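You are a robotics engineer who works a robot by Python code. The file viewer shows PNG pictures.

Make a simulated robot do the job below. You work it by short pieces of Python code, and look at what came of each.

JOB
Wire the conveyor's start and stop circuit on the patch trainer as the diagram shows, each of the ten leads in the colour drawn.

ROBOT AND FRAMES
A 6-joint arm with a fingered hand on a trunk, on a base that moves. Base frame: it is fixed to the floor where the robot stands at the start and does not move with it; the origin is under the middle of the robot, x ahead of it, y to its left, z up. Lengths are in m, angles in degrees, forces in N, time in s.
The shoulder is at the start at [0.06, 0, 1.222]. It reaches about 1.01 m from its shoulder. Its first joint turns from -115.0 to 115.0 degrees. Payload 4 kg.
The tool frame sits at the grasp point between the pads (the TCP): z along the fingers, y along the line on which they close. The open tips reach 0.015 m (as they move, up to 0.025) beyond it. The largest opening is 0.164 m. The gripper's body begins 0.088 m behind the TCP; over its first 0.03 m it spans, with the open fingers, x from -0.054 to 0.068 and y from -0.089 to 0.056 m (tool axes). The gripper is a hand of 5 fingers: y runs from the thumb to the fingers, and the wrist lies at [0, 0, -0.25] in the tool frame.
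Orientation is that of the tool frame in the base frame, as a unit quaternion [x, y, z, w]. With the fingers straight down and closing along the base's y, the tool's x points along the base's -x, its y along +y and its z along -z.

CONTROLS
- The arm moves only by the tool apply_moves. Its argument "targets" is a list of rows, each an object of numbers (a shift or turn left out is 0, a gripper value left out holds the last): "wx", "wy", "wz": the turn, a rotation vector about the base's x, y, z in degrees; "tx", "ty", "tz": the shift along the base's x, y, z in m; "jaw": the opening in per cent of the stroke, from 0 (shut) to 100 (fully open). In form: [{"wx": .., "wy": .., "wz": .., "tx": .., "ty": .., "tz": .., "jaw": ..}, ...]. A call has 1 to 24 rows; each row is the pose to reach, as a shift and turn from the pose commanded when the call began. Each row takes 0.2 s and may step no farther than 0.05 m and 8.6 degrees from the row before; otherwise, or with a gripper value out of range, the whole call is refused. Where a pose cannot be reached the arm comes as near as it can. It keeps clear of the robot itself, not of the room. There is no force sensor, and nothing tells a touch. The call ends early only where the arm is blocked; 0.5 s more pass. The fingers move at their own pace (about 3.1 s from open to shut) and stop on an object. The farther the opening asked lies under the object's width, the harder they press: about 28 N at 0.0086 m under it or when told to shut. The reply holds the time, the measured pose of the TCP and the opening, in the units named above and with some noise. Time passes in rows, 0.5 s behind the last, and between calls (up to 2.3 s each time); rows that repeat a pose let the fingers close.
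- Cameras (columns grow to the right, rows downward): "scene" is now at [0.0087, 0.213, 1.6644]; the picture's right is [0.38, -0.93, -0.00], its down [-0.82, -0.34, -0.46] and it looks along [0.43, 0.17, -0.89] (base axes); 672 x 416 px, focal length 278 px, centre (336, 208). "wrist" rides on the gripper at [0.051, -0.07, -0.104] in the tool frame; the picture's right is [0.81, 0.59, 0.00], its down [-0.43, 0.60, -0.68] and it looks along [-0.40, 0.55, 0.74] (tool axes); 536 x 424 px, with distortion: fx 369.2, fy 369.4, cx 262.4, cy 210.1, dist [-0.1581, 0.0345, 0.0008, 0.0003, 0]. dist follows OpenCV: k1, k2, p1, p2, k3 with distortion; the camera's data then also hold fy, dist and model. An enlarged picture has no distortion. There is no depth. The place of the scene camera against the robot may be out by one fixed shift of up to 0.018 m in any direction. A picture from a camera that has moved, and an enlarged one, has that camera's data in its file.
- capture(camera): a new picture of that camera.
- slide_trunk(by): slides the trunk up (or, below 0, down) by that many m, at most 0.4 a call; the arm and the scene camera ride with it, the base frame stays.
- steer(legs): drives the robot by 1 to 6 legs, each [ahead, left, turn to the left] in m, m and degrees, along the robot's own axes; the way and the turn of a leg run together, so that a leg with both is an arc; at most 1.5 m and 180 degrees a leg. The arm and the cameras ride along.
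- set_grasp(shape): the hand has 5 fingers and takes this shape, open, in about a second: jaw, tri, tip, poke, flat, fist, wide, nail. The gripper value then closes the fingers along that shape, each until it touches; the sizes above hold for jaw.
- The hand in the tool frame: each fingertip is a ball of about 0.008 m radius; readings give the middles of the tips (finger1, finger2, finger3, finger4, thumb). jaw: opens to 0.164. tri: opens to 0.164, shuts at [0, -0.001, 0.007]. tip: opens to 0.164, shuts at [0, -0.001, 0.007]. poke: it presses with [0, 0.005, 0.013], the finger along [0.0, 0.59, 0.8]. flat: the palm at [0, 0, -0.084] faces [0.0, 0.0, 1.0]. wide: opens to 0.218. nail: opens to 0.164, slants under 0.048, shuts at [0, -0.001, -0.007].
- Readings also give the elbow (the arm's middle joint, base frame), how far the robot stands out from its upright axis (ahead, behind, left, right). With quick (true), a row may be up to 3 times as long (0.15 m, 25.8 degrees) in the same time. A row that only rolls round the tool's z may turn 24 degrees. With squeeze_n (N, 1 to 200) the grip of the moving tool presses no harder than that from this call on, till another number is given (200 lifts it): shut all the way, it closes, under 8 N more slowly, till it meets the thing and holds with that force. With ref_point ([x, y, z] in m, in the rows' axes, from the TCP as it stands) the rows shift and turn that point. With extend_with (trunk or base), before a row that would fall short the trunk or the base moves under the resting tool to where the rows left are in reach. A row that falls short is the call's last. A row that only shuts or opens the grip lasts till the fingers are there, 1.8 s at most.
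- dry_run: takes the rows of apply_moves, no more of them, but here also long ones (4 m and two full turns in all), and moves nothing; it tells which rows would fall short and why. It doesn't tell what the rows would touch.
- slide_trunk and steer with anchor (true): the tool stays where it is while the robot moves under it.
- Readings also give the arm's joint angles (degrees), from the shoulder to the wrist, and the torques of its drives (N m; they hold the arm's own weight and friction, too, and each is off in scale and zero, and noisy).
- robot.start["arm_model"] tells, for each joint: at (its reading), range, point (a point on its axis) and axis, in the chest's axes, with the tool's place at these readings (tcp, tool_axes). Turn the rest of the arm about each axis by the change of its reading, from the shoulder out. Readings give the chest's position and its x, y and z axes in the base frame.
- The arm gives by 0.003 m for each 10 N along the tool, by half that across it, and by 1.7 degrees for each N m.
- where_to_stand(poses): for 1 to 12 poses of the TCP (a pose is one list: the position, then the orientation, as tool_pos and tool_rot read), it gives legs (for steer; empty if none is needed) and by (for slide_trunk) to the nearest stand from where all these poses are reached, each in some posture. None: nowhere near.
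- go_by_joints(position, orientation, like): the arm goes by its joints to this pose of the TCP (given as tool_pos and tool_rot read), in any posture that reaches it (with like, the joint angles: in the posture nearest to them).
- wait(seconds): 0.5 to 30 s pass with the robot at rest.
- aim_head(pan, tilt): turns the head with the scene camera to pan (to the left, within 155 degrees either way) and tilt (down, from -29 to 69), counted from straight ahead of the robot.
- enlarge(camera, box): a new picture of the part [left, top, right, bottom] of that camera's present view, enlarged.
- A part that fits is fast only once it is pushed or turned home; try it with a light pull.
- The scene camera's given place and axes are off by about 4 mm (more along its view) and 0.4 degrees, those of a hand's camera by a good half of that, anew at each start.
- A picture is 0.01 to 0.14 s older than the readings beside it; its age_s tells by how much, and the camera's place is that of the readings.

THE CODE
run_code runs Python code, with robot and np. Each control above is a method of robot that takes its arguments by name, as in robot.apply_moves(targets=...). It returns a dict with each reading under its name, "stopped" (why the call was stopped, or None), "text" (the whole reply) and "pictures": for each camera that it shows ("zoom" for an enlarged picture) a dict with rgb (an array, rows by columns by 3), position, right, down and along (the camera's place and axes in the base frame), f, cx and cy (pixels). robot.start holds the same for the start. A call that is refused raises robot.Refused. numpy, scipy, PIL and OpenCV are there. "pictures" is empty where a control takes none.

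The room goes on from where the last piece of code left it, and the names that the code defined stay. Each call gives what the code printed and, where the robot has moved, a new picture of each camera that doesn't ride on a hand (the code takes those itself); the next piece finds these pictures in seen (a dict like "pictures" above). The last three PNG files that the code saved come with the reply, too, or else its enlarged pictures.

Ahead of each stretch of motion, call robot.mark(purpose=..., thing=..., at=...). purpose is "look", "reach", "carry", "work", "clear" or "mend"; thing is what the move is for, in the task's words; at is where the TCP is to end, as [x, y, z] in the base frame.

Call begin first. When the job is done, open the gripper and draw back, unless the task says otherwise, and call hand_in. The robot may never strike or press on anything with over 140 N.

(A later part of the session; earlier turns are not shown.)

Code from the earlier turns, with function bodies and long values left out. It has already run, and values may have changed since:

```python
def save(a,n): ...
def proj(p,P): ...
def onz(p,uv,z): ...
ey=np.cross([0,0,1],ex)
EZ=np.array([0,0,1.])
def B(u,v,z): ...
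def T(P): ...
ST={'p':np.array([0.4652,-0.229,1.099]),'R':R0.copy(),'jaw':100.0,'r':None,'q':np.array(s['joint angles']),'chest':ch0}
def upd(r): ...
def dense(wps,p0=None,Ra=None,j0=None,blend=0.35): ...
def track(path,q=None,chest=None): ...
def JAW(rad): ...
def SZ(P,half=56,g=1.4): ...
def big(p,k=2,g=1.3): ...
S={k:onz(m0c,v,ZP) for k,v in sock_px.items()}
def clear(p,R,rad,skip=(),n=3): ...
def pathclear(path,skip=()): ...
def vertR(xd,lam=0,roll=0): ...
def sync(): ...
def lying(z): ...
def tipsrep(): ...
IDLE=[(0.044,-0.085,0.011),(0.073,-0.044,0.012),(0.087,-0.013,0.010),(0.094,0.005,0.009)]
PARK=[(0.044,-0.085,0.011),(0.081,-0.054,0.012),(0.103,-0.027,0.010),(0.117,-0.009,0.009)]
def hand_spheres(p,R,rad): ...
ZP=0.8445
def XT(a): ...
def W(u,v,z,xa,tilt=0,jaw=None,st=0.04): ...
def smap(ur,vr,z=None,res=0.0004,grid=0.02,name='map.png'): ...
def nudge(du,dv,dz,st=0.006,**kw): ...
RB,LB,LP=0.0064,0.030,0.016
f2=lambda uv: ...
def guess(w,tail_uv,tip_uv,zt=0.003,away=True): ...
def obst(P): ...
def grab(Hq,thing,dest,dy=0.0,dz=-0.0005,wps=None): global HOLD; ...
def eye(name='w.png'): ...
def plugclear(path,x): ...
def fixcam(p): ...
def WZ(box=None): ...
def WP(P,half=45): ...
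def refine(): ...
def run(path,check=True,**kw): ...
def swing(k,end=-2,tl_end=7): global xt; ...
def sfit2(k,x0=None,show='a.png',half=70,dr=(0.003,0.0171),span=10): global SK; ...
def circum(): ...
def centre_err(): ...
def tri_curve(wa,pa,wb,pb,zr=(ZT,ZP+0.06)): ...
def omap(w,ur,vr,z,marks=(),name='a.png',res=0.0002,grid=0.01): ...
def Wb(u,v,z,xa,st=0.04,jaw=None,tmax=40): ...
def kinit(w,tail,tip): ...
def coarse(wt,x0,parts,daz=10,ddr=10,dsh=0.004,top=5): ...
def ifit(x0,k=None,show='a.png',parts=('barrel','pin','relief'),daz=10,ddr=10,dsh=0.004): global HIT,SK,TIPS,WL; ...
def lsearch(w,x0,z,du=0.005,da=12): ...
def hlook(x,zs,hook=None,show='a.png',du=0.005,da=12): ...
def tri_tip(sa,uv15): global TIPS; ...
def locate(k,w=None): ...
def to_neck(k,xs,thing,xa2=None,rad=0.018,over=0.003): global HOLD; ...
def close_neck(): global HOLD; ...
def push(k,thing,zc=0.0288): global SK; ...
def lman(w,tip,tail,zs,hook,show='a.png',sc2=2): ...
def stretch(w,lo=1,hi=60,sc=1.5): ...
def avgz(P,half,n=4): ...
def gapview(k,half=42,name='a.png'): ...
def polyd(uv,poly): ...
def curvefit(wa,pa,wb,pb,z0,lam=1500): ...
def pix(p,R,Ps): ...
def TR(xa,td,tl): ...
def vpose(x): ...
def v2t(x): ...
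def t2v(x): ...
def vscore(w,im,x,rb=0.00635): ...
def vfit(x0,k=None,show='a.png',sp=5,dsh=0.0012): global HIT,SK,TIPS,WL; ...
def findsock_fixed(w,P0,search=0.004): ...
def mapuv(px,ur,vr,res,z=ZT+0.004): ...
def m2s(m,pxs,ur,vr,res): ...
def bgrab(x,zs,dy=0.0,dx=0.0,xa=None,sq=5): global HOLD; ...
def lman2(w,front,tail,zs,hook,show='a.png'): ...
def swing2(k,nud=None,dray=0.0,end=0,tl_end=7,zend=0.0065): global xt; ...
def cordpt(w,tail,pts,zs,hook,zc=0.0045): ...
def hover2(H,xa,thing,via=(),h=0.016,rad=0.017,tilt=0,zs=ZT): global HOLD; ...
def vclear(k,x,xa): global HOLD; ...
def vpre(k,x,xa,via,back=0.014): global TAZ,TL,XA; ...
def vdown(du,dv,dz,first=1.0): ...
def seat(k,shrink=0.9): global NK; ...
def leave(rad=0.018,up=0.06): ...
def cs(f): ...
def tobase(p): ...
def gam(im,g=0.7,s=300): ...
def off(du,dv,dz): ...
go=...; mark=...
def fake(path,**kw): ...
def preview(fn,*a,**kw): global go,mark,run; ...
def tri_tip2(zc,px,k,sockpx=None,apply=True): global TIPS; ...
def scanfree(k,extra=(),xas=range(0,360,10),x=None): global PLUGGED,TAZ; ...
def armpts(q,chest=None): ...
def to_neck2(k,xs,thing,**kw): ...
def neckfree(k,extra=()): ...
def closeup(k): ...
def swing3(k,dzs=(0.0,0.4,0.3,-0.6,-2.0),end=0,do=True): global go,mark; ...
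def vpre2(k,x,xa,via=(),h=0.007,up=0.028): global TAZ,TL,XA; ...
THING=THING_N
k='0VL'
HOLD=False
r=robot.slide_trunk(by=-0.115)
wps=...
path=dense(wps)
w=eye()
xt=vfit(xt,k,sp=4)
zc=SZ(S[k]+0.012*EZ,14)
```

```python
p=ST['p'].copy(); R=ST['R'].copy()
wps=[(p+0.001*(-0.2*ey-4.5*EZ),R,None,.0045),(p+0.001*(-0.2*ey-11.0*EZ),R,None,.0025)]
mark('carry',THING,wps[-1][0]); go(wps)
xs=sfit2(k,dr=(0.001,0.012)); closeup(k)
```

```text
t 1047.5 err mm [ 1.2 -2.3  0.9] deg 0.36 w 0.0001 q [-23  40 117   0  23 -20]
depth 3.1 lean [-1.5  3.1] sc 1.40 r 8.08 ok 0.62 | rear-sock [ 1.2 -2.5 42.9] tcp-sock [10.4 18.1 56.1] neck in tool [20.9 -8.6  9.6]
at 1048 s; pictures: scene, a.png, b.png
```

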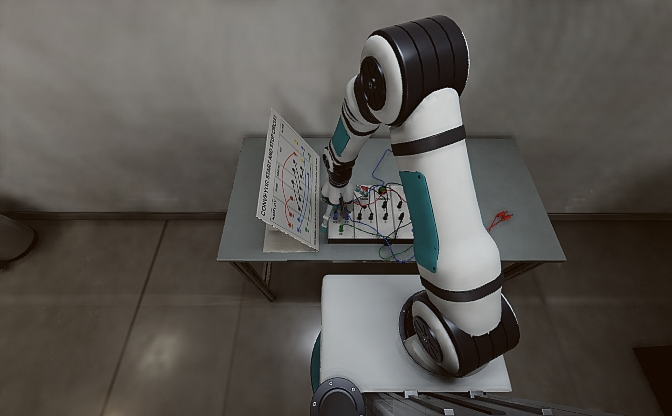

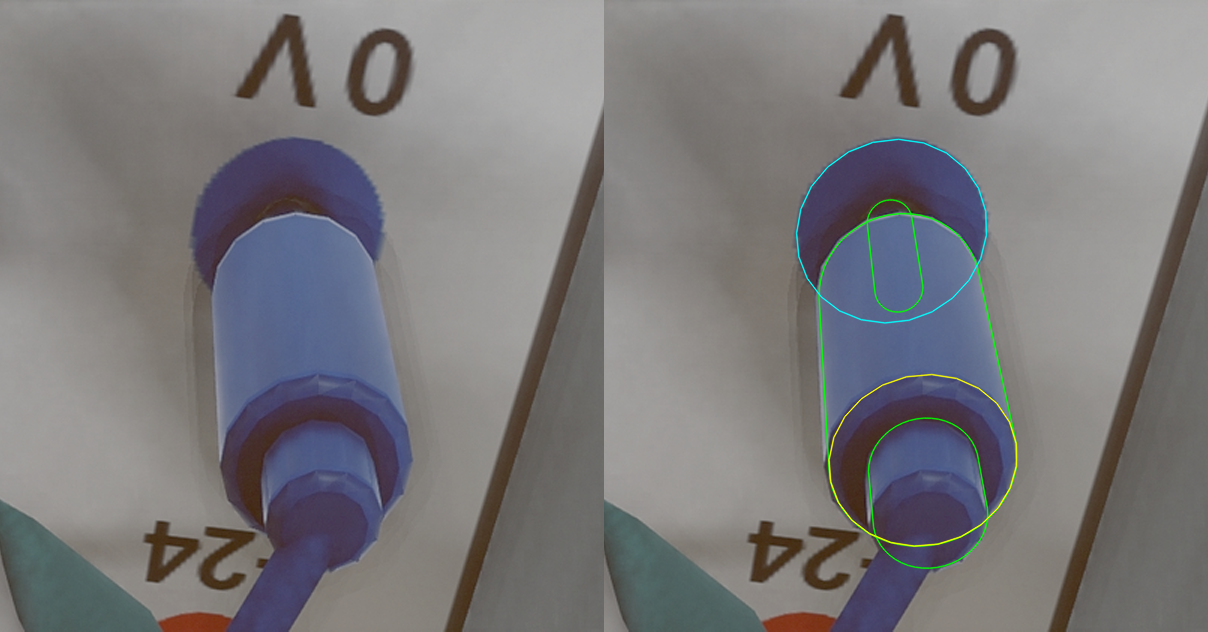

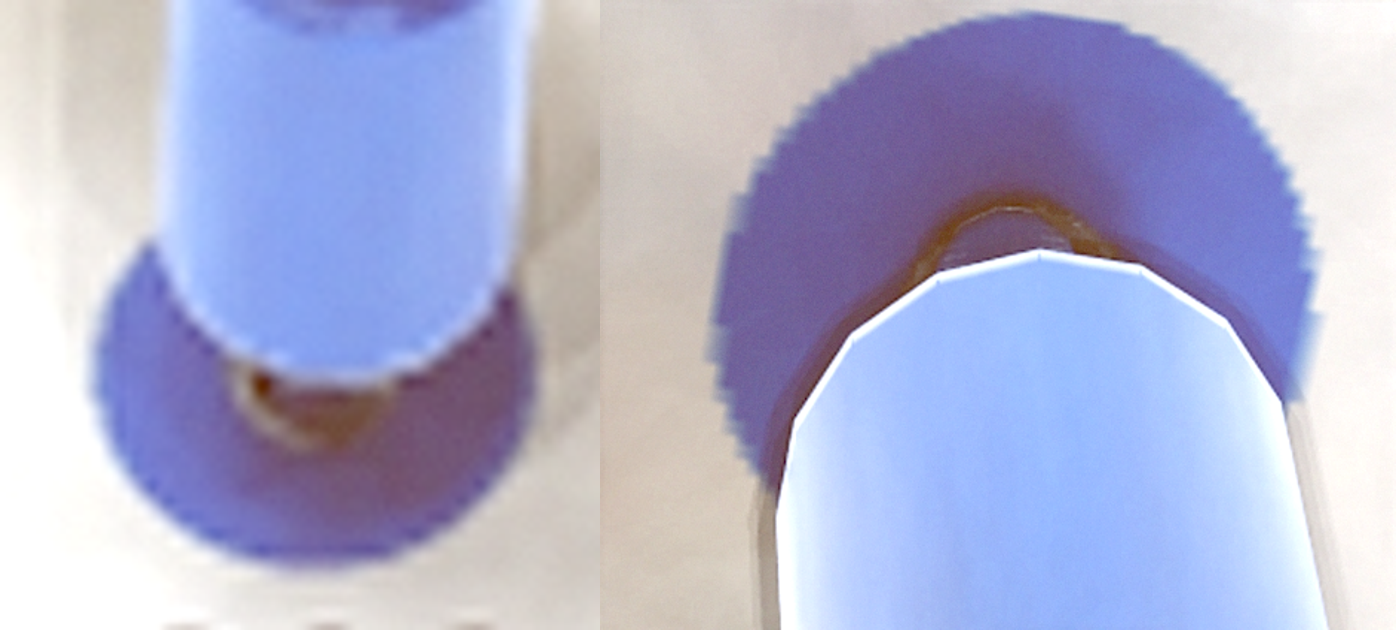

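```python
p=ST['p'].copy(); R=ST['R'].copy()
mark('mend',THING,p)
go([(p+0.001*(1.0*ey+4.5*EZ),R,None,.003)])
xt=vfit(xt,k,sp=4); closeup(k)
```

```text
t 1048.5 err mm [ 0.4 -2.   1. ] deg 0.41 w 0.0001 q [-24  40 117   0  24 -20]
tail [20.8 -8.8  5.4] droop,az [89.  20.8] sc 1.32 lean 1.1 dir -138
 sock off [-0.4 -0.2] r 8.06 ok 0.65 | tip-sock [-0.1 -1.9  3.4] ray hit-sock [-0.4 -1.2] tcp-sock [ 9.5 19.5 60.6]
at 1050 s; pictures: scene, a.png, b.png
```

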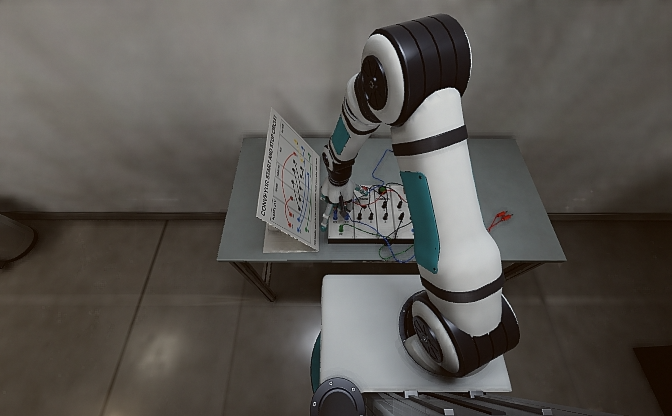

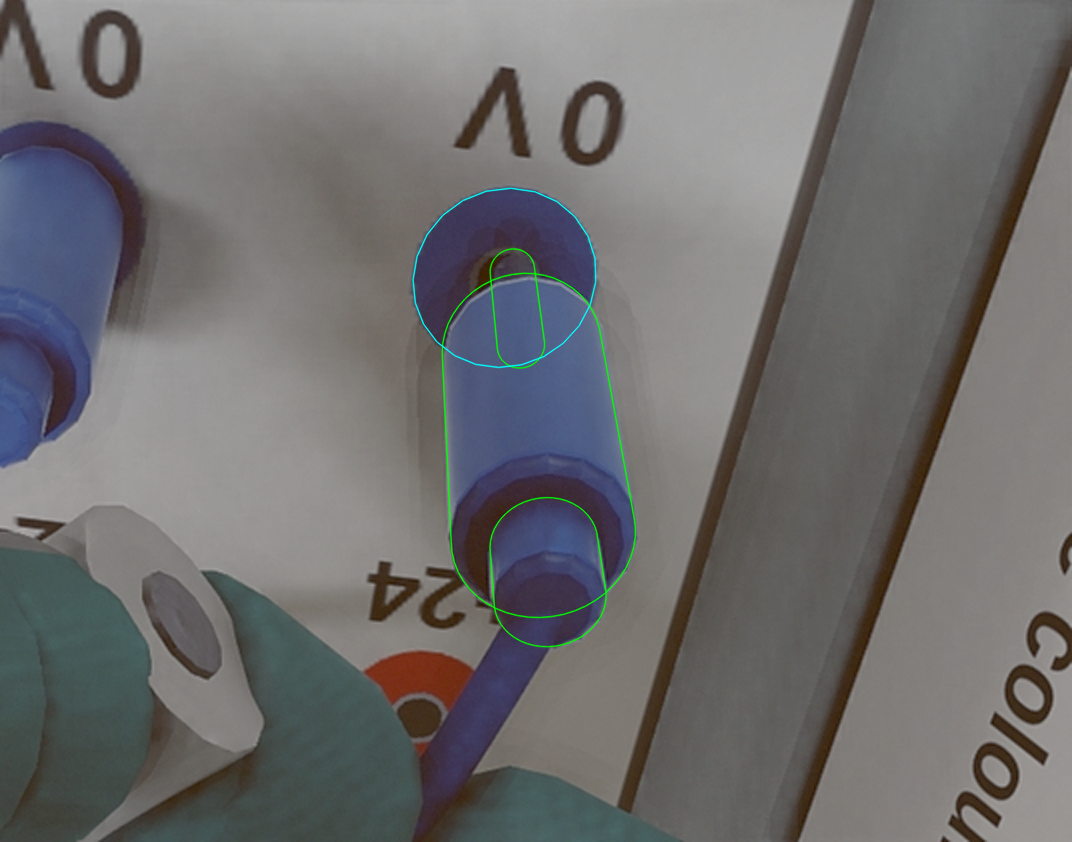

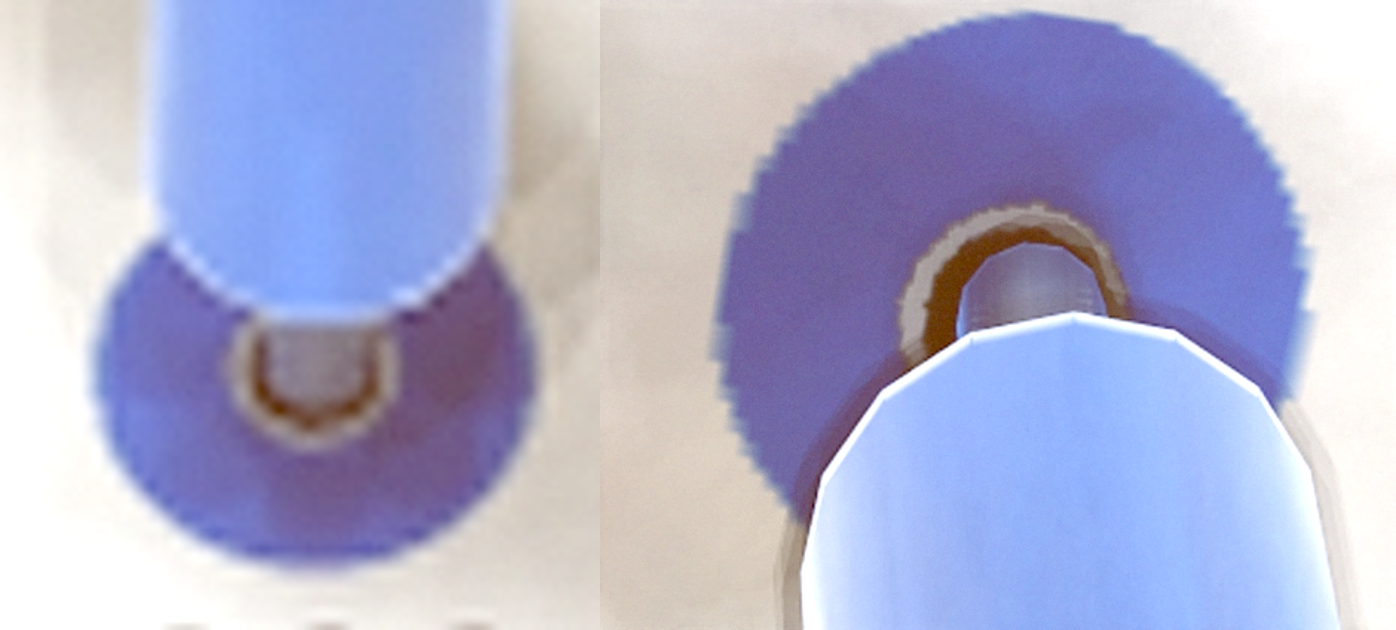

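```python
p=ST['p'].copy(); R=ST['R'].copy()
wps=[(p+0.001*(1.7*ey-0.5*EZ),R,None,.002),(p+0.001*(1.8*ey-2.5*EZ),R,None,.002),(p+0.001*(1.8*ey-7.0*EZ),R,None,.0025)]
mark('carry',THING,wps[-1][0]); go(wps)
xs=sfit2(k,dr=(0.001,0.012)); closeup(k)
```

```text
t 1051.6 err mm [ 0.3 -1.2  1.8] deg 0.41 w 0.0001 q [-23  41 116   0  23 -20]
depth 0.9 lean [-0.7  1.8] sc 1.42 r 8.10 ok 0.64 | rear-sock [ 0.6 -1.5 45. ] tcp-sock [ 9.1 21.  54.5] neck in tool [ 21.8 -10.5   5.9]
at 1052 s; pictures: scene, a.png, b.png
```

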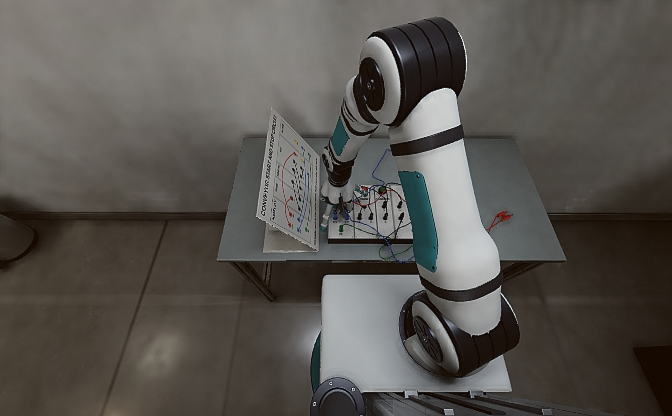

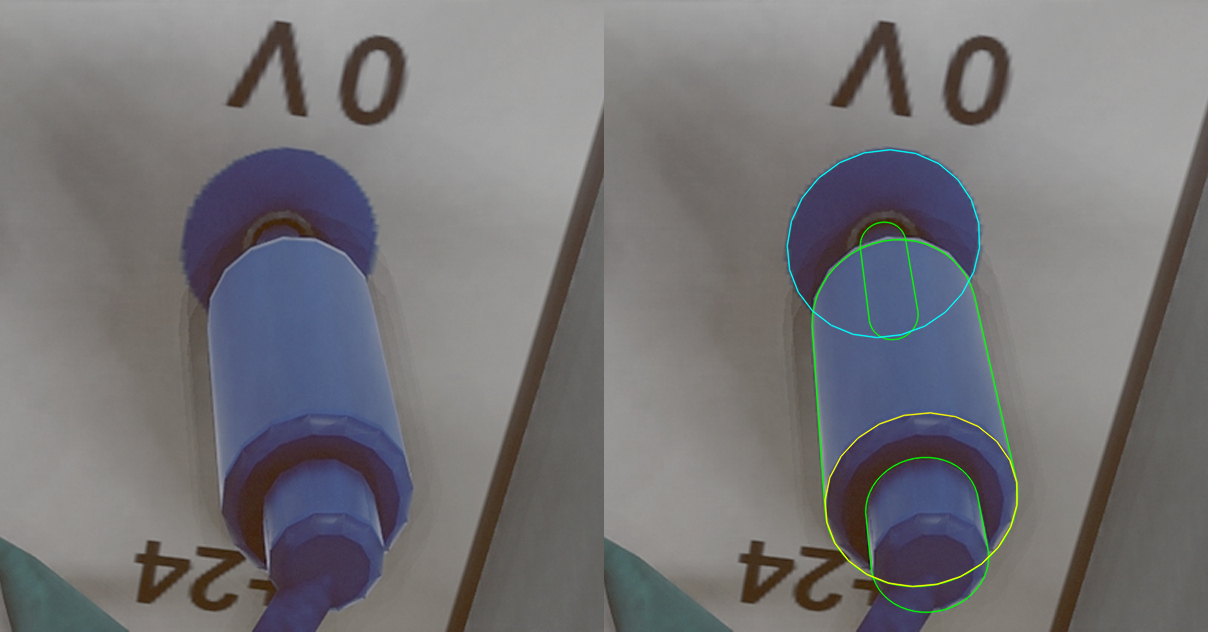

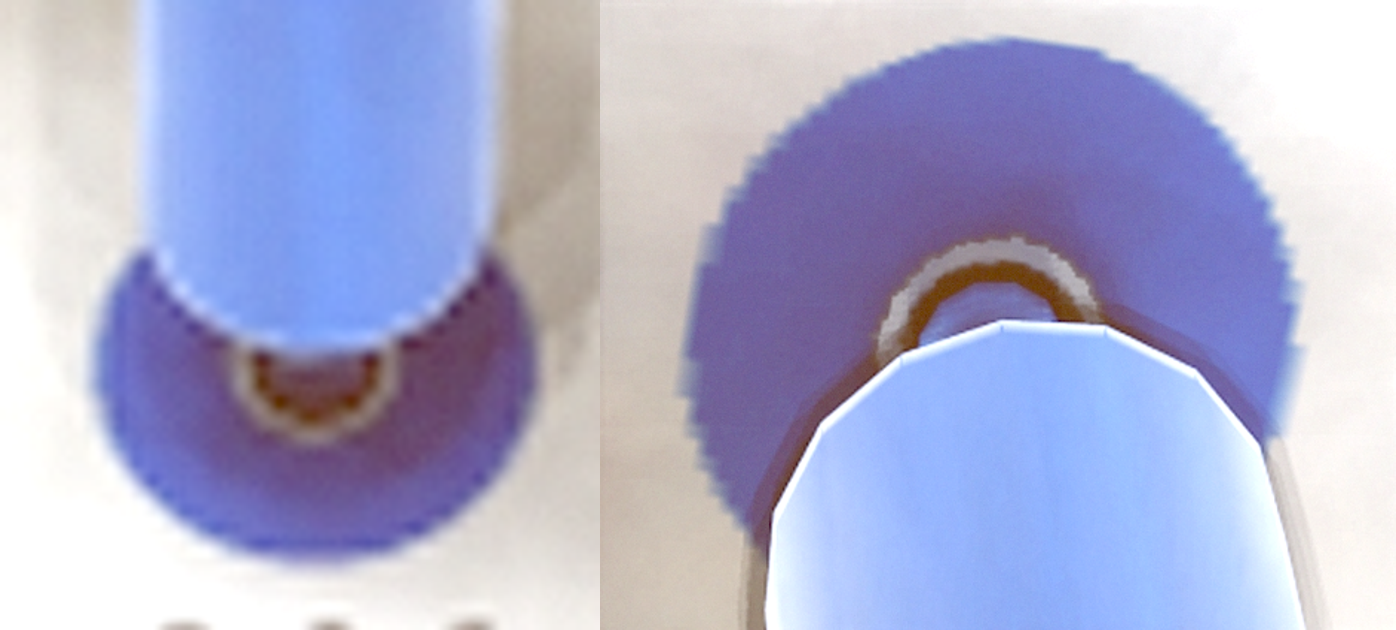

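```python
def close_neck():
    global HOLD
    R0=ST['R'].copy(); pa=ST['p'].copy(); p0=pa+ST['Rm']@np.r_[NK[:2]+[0.0003,0],0]; p0[2]+=np.clip(REAR[2]+0.003-(ST['pm'][2]-ZP),-0.004,0.004)
    run([(pa+0.55*(p0-pa),R0,0),(p0,R0,0),(p0,R0,0)],squeeze_n=15); HOLD=True
def seat(k,shrink=0.8):
    global NK
    NK=NK*shrink; close_neck(); e=centre_err(); c,r,z=circum()
    if r>0.0125 or r<0.0076 or np.linalg.norm(c)>0.005: print('GRIP ODD'); eye(); return False
    return seat2(k)
def seat2(k):
    c,r,z=circum(); zc=0.0288 if z>-0.0062 else 0.0268
    push(k,THING,zc); e=centre_err(); ez=ST['pm'][2]-ST['p'][2]
    if ez<0.0032: nudge(0,0,-(5.5-1000*ez),st=0.003); e=centre_err()
    gapview(k); return True
xs[0]=max(xs[0],0.002)
pth=to_neck2(k,xs,THING,rad=0.017)
mark('reach',THING,pth[-1][0]); run(pth); HOLD=False
xs=sfit2(k,dr=(0.001,0.006)); w=eye()
```

```text
[[8.8, 22.2, 52.7], [8.4, 21.4, 52.4], [6.1, 16.2, 50.7], [2.8, 8.6, 48.1], [0.1, 2.1, 46.0]] [((0.011, 'plug 0VR', 'f270'), 2), ((0.0114, 'plug 0VR', 'f270'), 1)]
t 1053.6 err mm [ 0.6 -2.4  0.5] deg 0.43 w 0.0183 q [-26  41 119   0  21 -18]
depth 4.3 lean [-5.   7.7] sc 0.84 r 8.13 ok 0.40 | rear-sock [ 3.9 -6.  41.1] tcp-sock [ 1.3  0.2 46.5] neck in tool [ 2.5 -6.8  1.8]
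at 1054 s; pictures: scene, a.png, w.png
```

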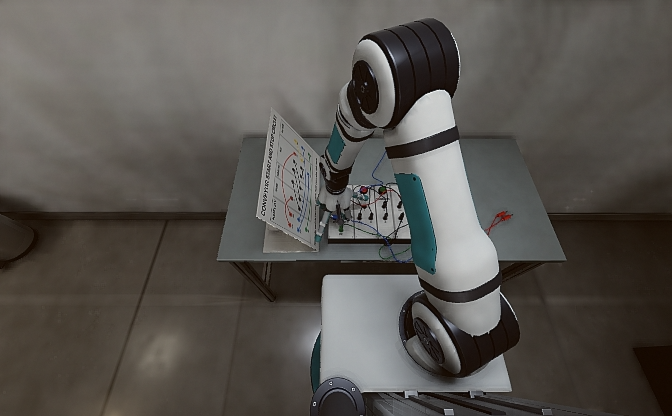

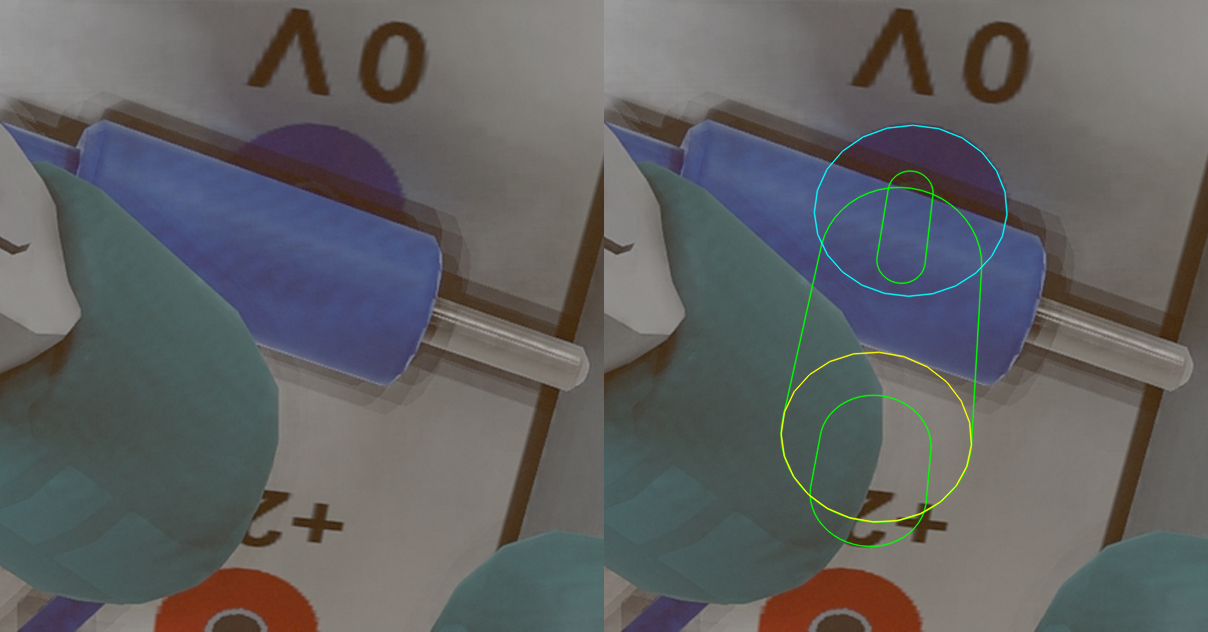

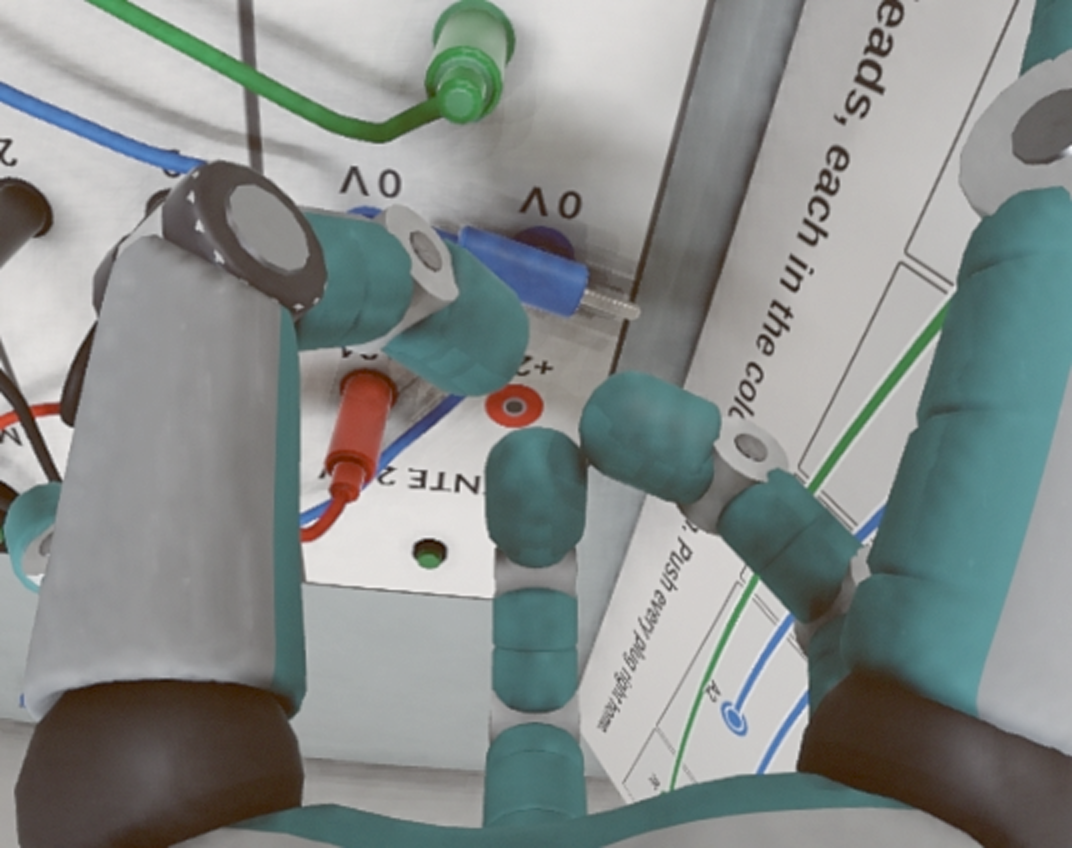

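```python
HOLD=False
path=dense([W(-0.008,-0.035,0.905,235,st=0.012),W(-0.002,-0.022,0.908,272,st=0.02)])
print(len(path),track(path)[1:],pathclear(path))
mark('mend',THING,B(0,-0.02,ZP+0.003)); run(path)
w=WZ(); save(big(w,2,1.7),'w.png')
z_=SZ(B(0.02,-0.01,0.86),28); save(big(z_,2,1.6),'a.png')
```

```text
8 (np.float64(7.164296548430627), np.float64(27.99707193429974)) [((0.0142, 'plug 0VR', 'tip270'), 4), ((0.0145, 'plug 0VR', 'tip270'), 3)]
t 1056.1 err mm [ 0.2 -0.7  0.5] deg 0.46 w 0.0183 q [-23  39 117   0  24 -68]
at 1056 s; pictures: scene, w.png, a.png
```

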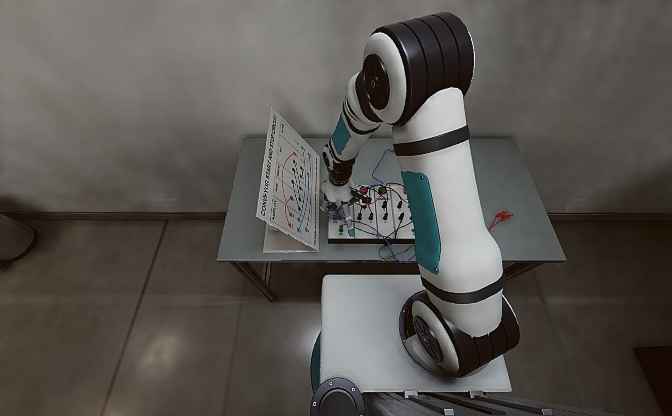

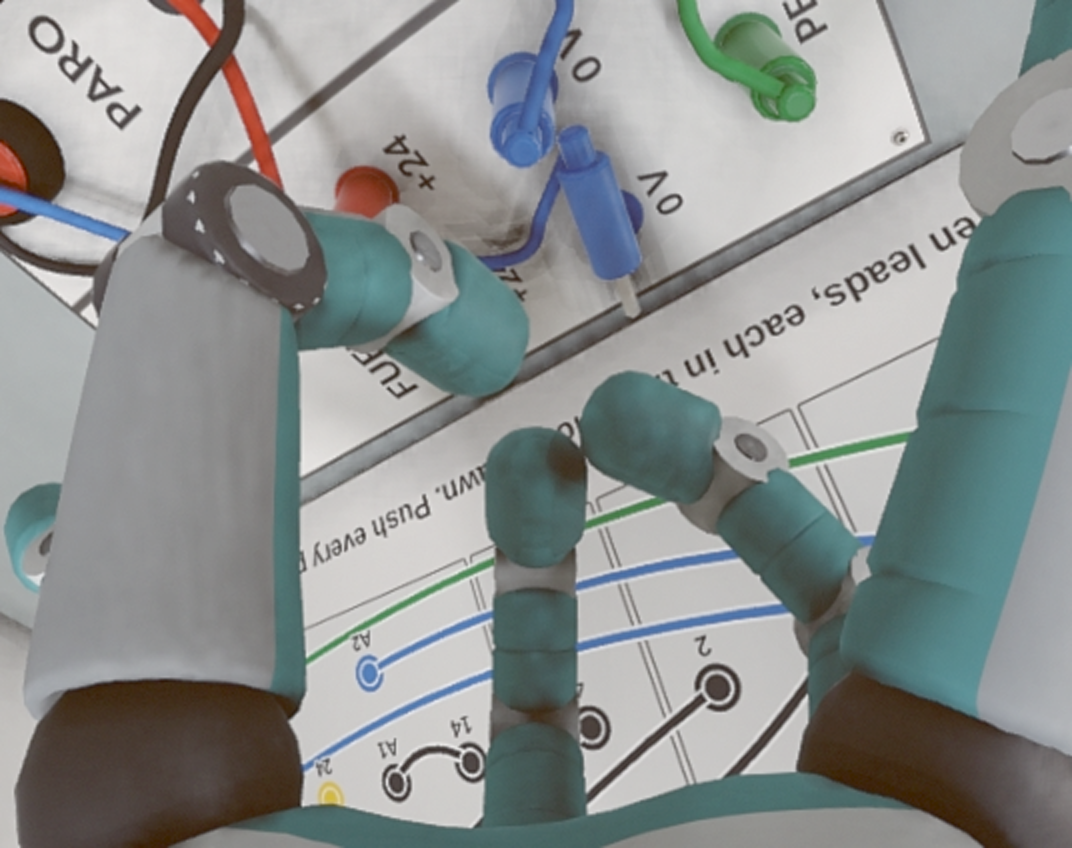

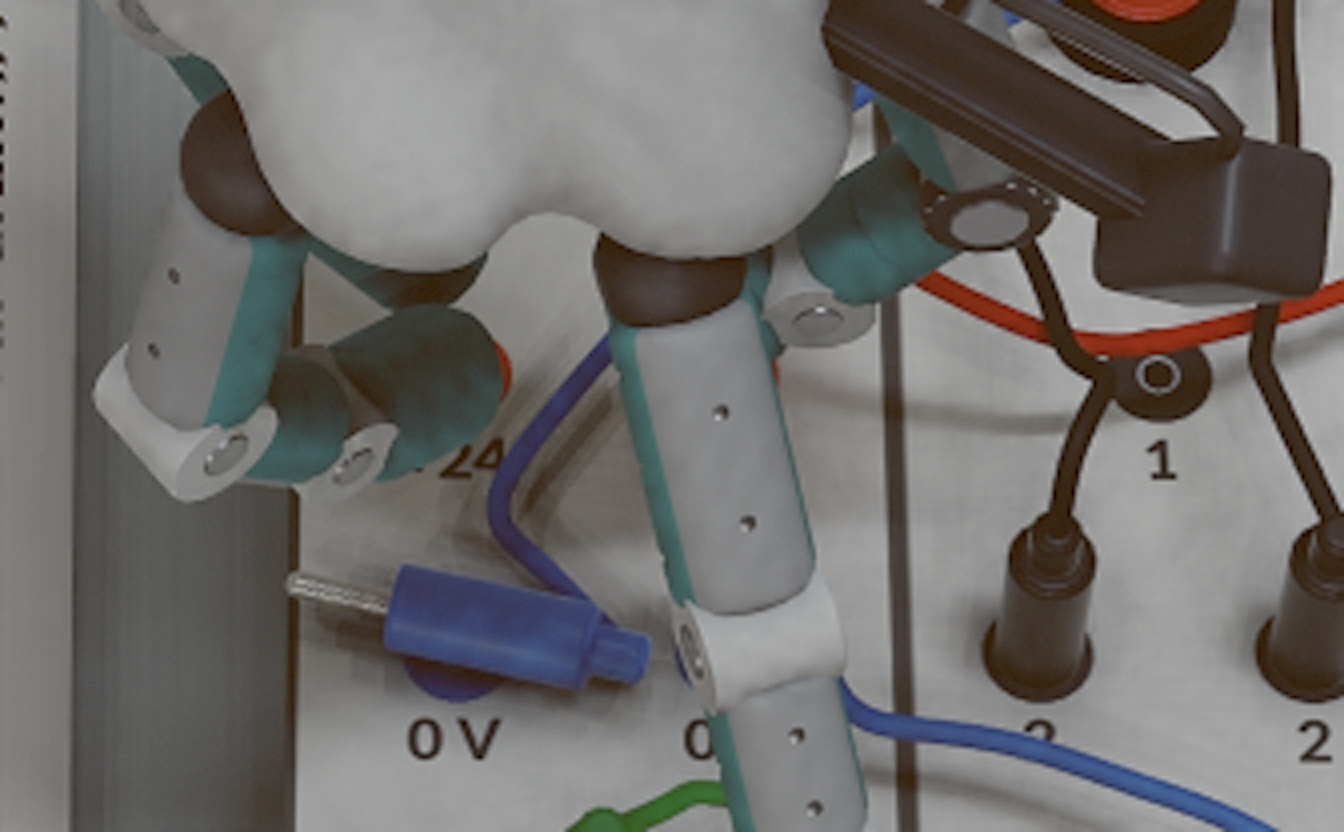

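```python
xg,Hq=lman(w,(634,315),(573,135),ZP,0.0305)
c_,d_=lying(ZP+RB)(xg); hinge=c_-0.0153*d_; print('hinge',np.round(T(hinge),4))
scp=np.array([(590,610),(560,583),(530,560),(505,535),(498,505),(505,475),(522,447),(560,395),(605,350)])/2.0
uvs=np.concatenate([np.linspace(scp[i],scp[i+1],30) for i in range(len(scp)-1)])
PP=[]
for px in [(553,187),(545,212),(538,238),(525,255),(508,261),(487,263)]:
    best=min([(np.linalg.norm(uvs-proj(z_,onz(w,f2(px),z)),axis=1).min(),z) for z in np.arange(ZP,ZP+0.03,0.0005)])
    P_=onz(w,f2(px),best[1]); PP.append(P_); print(px,round(best[0],2),np.round(T(P_)-[0,0,ZP],4),'%.1f'%(1000*np.linalg.norm(P_-hinge)))
omap(w,(-0.05,0.06),(-0.07,0.03),ZP+0.005,marks=[hinge]+PP,name='b.png',res=0.00015)
```

```text
len 52.4
plug [ -0.0075  -0.0391 166.4419] [ -0.0073  -0.0392 166.5658] sc 0.56 hook in tool [ 27.9 -38.1  61.3] rear in tool [19.9 -8.7 57.8]
hinge [ 0.0076 -0.0427  0.8509]
(553, 187) 0.27 [ 0.005  -0.0333  0.004 ] 10.1
(545, 212) 0.05 [-0.0001 -0.0277  0.0025] 17.3
(538, 238) 0.41 [-0.0047 -0.0226  0.0035] 23.8
(525, 255) 0.14 [-0.005  -0.0185  0.0075] 27.3
(508, 261) 0.2 [-0.0036 -0.0144  0.0085] 30.6
(487, 263) 0.21 [-0.0009 -0.0099  0.009 ] 34.0
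at 1056 s; pictures: a.png, b.png
```

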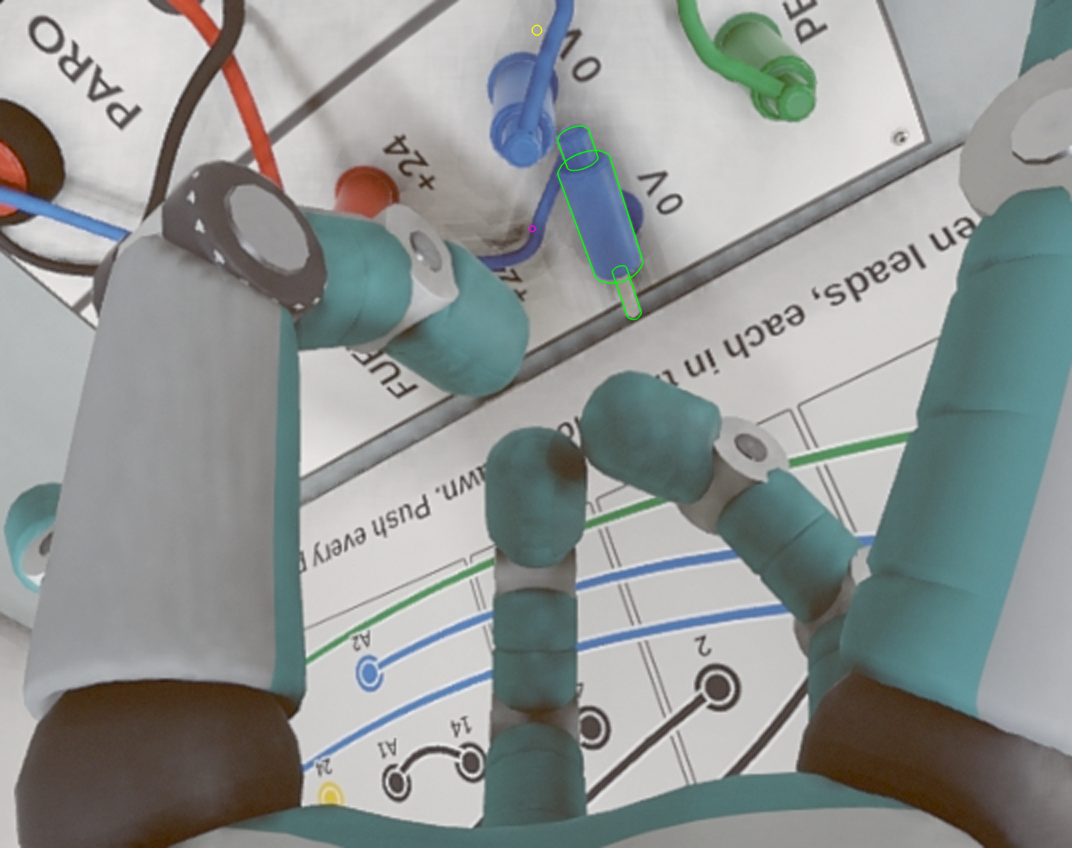

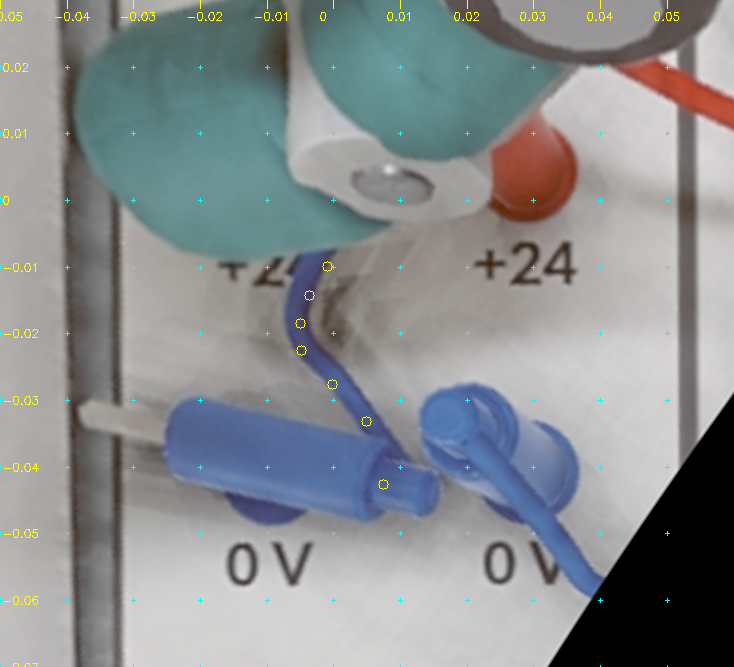

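```python
cT=T(c_); dT=T(c_+d_)-cT
def plugdist(p,R,rad):
    P,rr,nm=hand_spheres(p,R,rad); t=np.clip((P-cT)@dT,-0.0153,0.0146); d1=np.linalg.norm(P-cT-t[:,None]*dT,axis=1)-0.00635-rr
    t=np.clip((P-cT)@dT,0.0146,0.029); d2=np.linalg.norm(P-cT-t[:,None]*dT,axis=1)-0.002-rr; d=np.minimum(d1,d2); i=np.argmin(d); return round(d[i]*1000,1),nm[i]
for Hh_ in (B(-0.005,-0.018,ZP+0.003),B(-0.005,-0.015,ZP+0.003)):
  for xa in range(240,296,5):
    R=vertR(XT(xa)); out=[]
    for hold,rad in((False,0.014),(True,0.008)):
        HOLD=hold; out+=[clear(Hh_,R,rad,skip=('box','bench'),n=1)[0],plugdist(Hh_,R,rad)]
    print(xa,out)
HOLD=False; print(PARK,IDLE)
```

```text
240 [(-0.0121, 'plug 0VR', 'f270'), (np.float64(-0.4), 'f270'), (-0.0092, 'plug 0VR', 'f270'), (np.float64(0.4), 'f54')]
245 [(-0.0097, 'plug 0VR', 'f270'), (np.float64(-0.6), 'f54'), (-0.0072, 'plug 0VR', 'f270'), (np.float64(-1.3), 'f54')]
250 [(-0.0069, 'plug 0VR', 'f270'), (np.float64(-2.5), 'f54'), (-0.0051, 'plug 0VR', 'f270'), (np.float64(-3.0), 'f54')]
255 [(-0.0038, 'plug 0VR', 'f270'), (np.float64(-4.4), 'f54'), (-0.0029, 'plug PEL', 'f-18'), (np.float64(-4.6), 'f54')]
260 [(-0.0007, 'plug 0VR', 'f270'), (np.float64(-6.4), 'f54'), (-0.0074, 'plug PEL', 'f-18'), (np.float64(-6.2), 'f54')]
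265 [(0.0024, 'plug 0VR', 'f270'), (np.float64(-8.4), 'f54'), (-0.0079, 'plug PEL', 'f-18'), (np.float64(-7.7), 'f54')]
270 [(0.0056, 'plug 0VR', 'f270'), (np.float64(-10.5), 'f54'), (-0.0038, 'plug PEL', 'f-18'), (np.float64(-9.0), 'f54')]
275 [(0.0044, 'plug +24R', 'f270'), (np.float64(-12.3), 'f54'), (0.0009, 'plug PEL', 'f-18'), (np.float64(-10.1), 'f54')]
280 [(0.0013, 'plug +24R', 'f270'), (np.float64(-13.6), 'f54'), (0.0019, 'plug +24R', 'f270'), (np.float64(-11.0), 'f54')]
285 [(-0.0018, 'plug +24R', 'f270'), (np.float64(-13.3), 'f54'), (-0.0007, 'plug +24R', 'f270'), (np.float64(-11.7), 'f54')]
290 [(-0.0049, 'plug +24R', 'f270'), (np.float64(-12.6), 'f54'), (-0.0038, 'plug +24R', 'f270'), (np.float64(-12.3), 'f54')]
295 [(-0.0078, 'plug +24R', 'f270'), (np.float64(-12.0), 'f54'), (-0.0065, 'plug +24R', 'f270'), (np.float64(-12.7), 'f54')]
240 [(-0.0096, 'paro', 'tip198'), (np.float64(2.4), 'f270'), (-0.0085, 'plug 0VR', 'f270'), (np.float64(3.4), 'f54')]
245 [(-0.0068, 'plug 0VR', 'f270'), (np.float64(1.8), 'f54'), (-0.0062, 'plug 0VR', 'f270'), (np.float64(1.7), 'f54')]
250 [(-0.0039, 'plug 0VR', 'f270'), (np.float64(-0.3), 'f54'), (-0.0033, 'plug 0VR', 'f270'), (np.float64(-0.0), 'f54')]
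255 [(-0.0008, 'plug 0VR', 'f270'), (np.float64(-2.0), 'f54'), (-0.0046, 'plug PEL', 'f-18'), (np.float64(-1.7), 'f54')]
260 [(0.0023, 'plug 0VR', 'f270'), (np.float64(-4.0), 'f54'), (-0.0101, 'plug PEL', 'f-18'), (np.float64(-3.3), 'f54')]
265 [(0.0036, 'plug PEL', 'f-18'), (np.float64(-6.2), 'f54'), (-0.0101, 'plug PEL', 'f-18'), (np.float64(-4.8), 'f54')]
270 [(0.0046, 'plug +24R', 'f270'), (np.float64(-8.4), 'f54'), (-0.0045, 'plug PEL', 'f-18'), (np.float64(-6.1), 'f54')]
275 [(0.0015, 'plug +24R', 'f270'), (np.float64(-10.5), 'f54'), (0.0008, 'plug PEL', 'f-18'), (np.float64(-7.3), 'f54')]
280 [(-0.0017, 'plug +24R', 'f270'), (np.float64(-12.5), 'f54'), (-0.0011, 'plug +24R', 'f270'), (np.float64(-8.2), 'f54')]
285 [(-0.0048, 'plug +24R', 'f270'), (np.float64(-13.7), 'f54'), (-0.0037, 'plug +24R', 'f270'), (np.float64(-8.9), 'f54')]
290 [(-0.0079, 'plug +24R', 'f270'), (np.float64(-14.0), 'f54'), (-0.0061, 'plug +24R', 'f270'), (np.float64(-9.6), 'f54')]
295 [(-0.0108, 'plug +24R', 'f270'), (np.float64(-14.0), 'f54'), (-0.0081, 'plug +24R', 'f270'), (np.float64(-10.1), 'f54')]
[(0.044, -0.085, 0.011), (0.081, -0.054, 0.012), (0.103, -0.027, 0.01), (0.117, -0.009, 0.009)] [(0.044, -0.085, 0.011), (0.073, -0.044, 0.012), (0.087, -0.013, 0.01), (0.094, 0.005, 0.009)]
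at 1056 s; pictures: none, as the robot has not moved
```

```python
Hh_=B(-0.005,-0.014,ZP+0.0045)
for xa in (256,258,260,262):
    R=vertR(XT(xa)); print(xa,clear(Hh_,R,0.014,skip=('box','bench'),n=3),plugdist(Hh_,R,0.014))
path=dense([W(-0.005,-0.015,0.895,262,jaw=JAW(0.014),st=0.012),W(-0.005,-0.014,ZP+0.024,259,st=0.010)])
print(len(path),pathclear(path))
mark('mend',THING,Hh_); run(path)
w=WZ(); save(big(w,2,1.7),'w.png'); tipsrep()
z_=SZ(B(0.03,0.0,0.86),40); save(big(z_,2,1.6),'a.png')
```

```text
256 [(0.0008, 'plug 0VR', 'f270'), (0.0056, 'plug PEL', 'f-18'), (0.0106, 'plug 2L', 'f270')] (np.float64(-1.2), 'f54')
258 [(0.002, 'plug 0VR', 'f270'), (0.0046, 'plug PEL', 'f-18'), (0.0106, 'plug +24R', 'f270')] (np.float64(-2.0), 'f54')
260 [(0.0033, 'plug 0VR', 'f270'), (0.004, 'plug PEL', 'f-18'), (0.0097, 'plug +24R', 'f270')] (np.float64(-2.9), 'f54')
262 [(0.0037, 'plug PEL', 'f-18'), (0.0045, 'plug 0VR', 'f270'), (0.0085, 'plug +24R', 'f270')] (np.float64(-3.8), 'f54')
5 [((0.0061, 'plug 0VR', 'f270'), 4), ((0.0094, 'plug 0VR', 'f270'), 3)]
t 1057.4 err mm [ 1.8 -1.4  1. ] deg 0.26 w 0.0124 q [-23  45 114   0  20 -55]
tips r [116.2  14.6  14.7 118.2  14. ] az [ -17.8   52.   125.9 -161.7  -90.8] z [-8.9 -7.  -7.2 -9.4 -7.1] tcp [-0.0032 -0.0154  0.8695] tq [-0.85, -29.85, -0.35, -4.16]
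at 1057 s; pictures: scene, w.png, a.png
```

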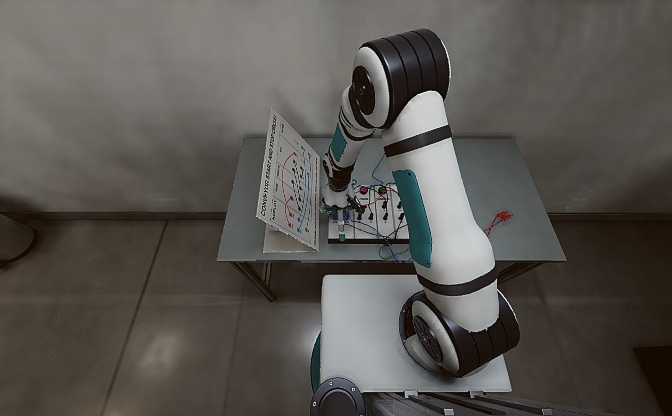

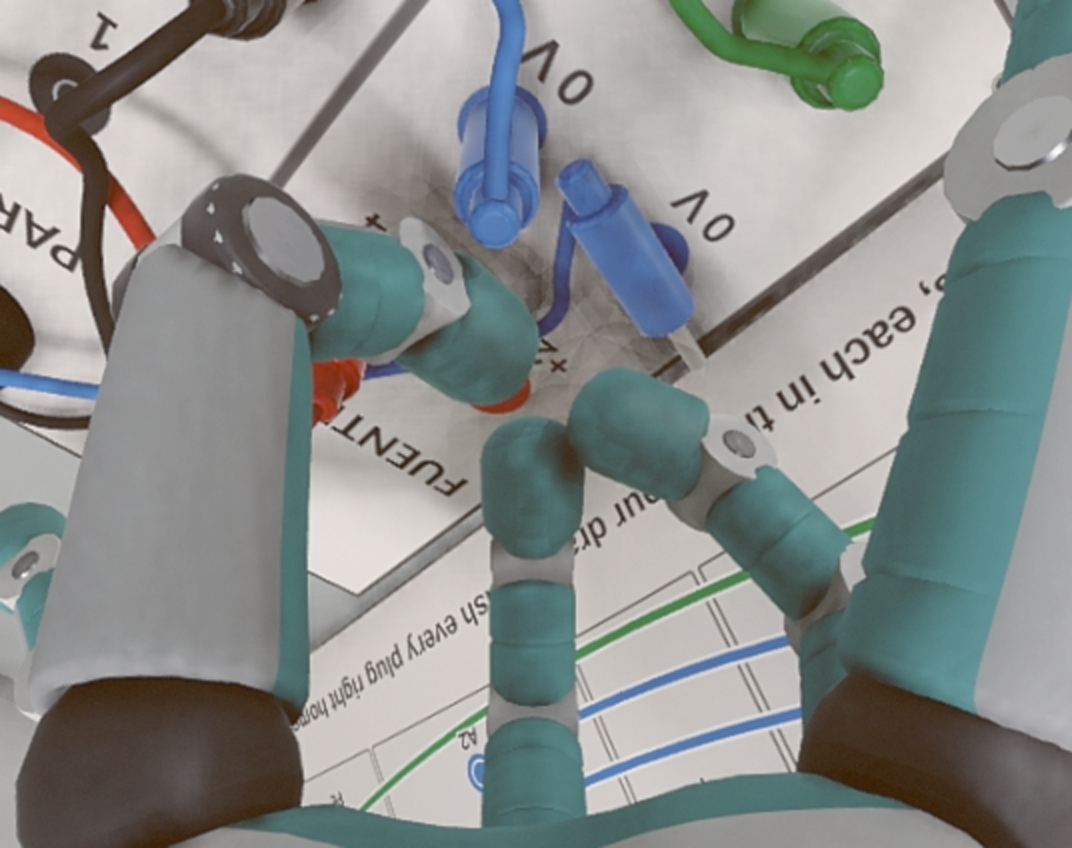

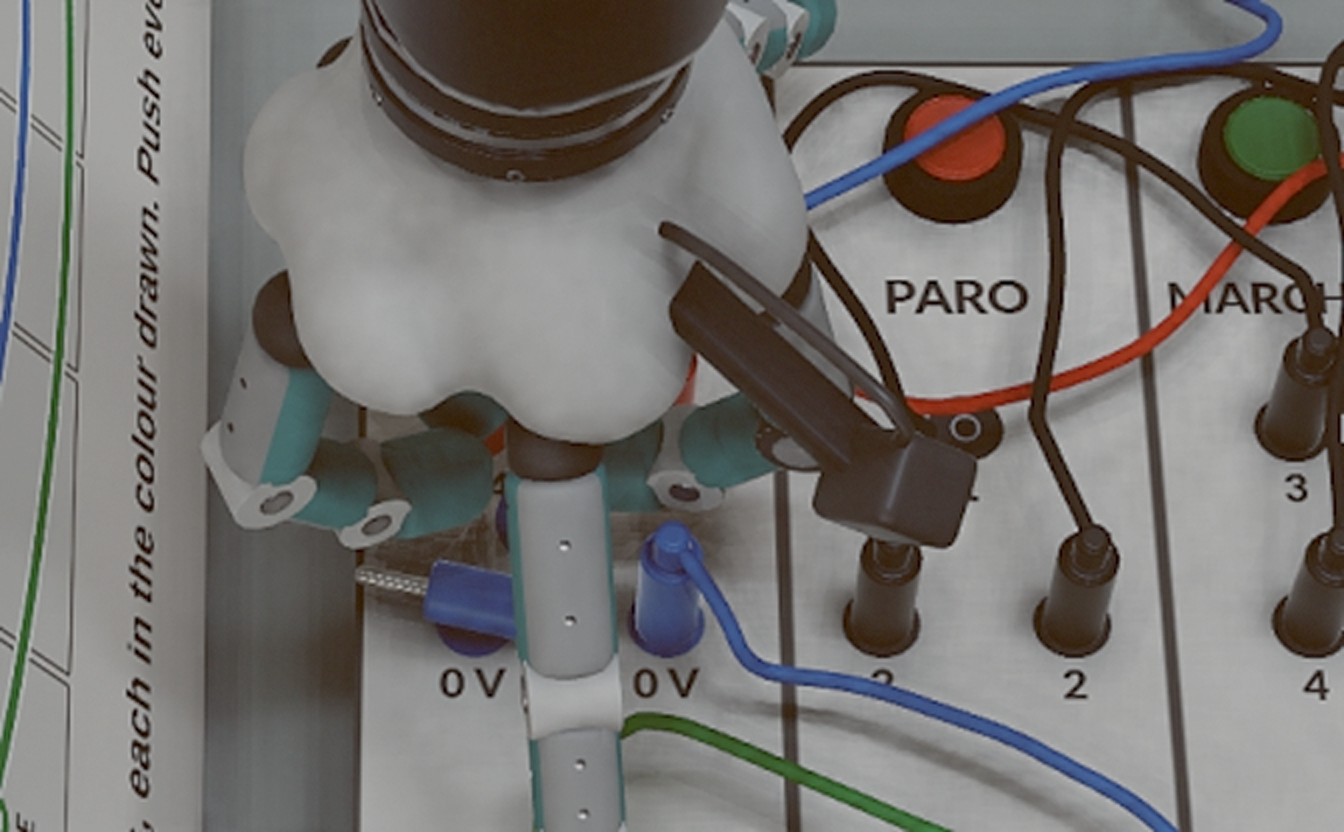

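```python
Hm=B(-0.0052,-0.0150,ZP+0.0045)
grab(Hm,THING,S[k]+0.06*EZ,wps=[W(-0.012,-0.016,ZP+0.085,264,st=0.018)])
w=eye()
z_=SZ(B(0.03,0.02,0.87),48); save(big(z_,2,1.6),'a.png')
```

```text
t 1059.3 err mm [ 1.5 -1.2  1.6] deg 0.20 w 0.0001 q [-24  48 113   0  19 -55]
tips r [109.5   6.7   7.6 113.2   6.4] az [ -18.    53.5  135.  -162.4  -93.6] z [-2.5 -6.1 -5.6 -6.7 -7.7] tcp [-0.0055 -0.0148  0.8501] tq [-0.6, -29.93, -0.33, -4.19]
t 1061.4 err mm [-0.2 -1.1  1.9] deg 0.49 w 0.0001 q [-24  36 117   0  27 -59]
at 1062 s; pictures: scene, w.png, a.png
```

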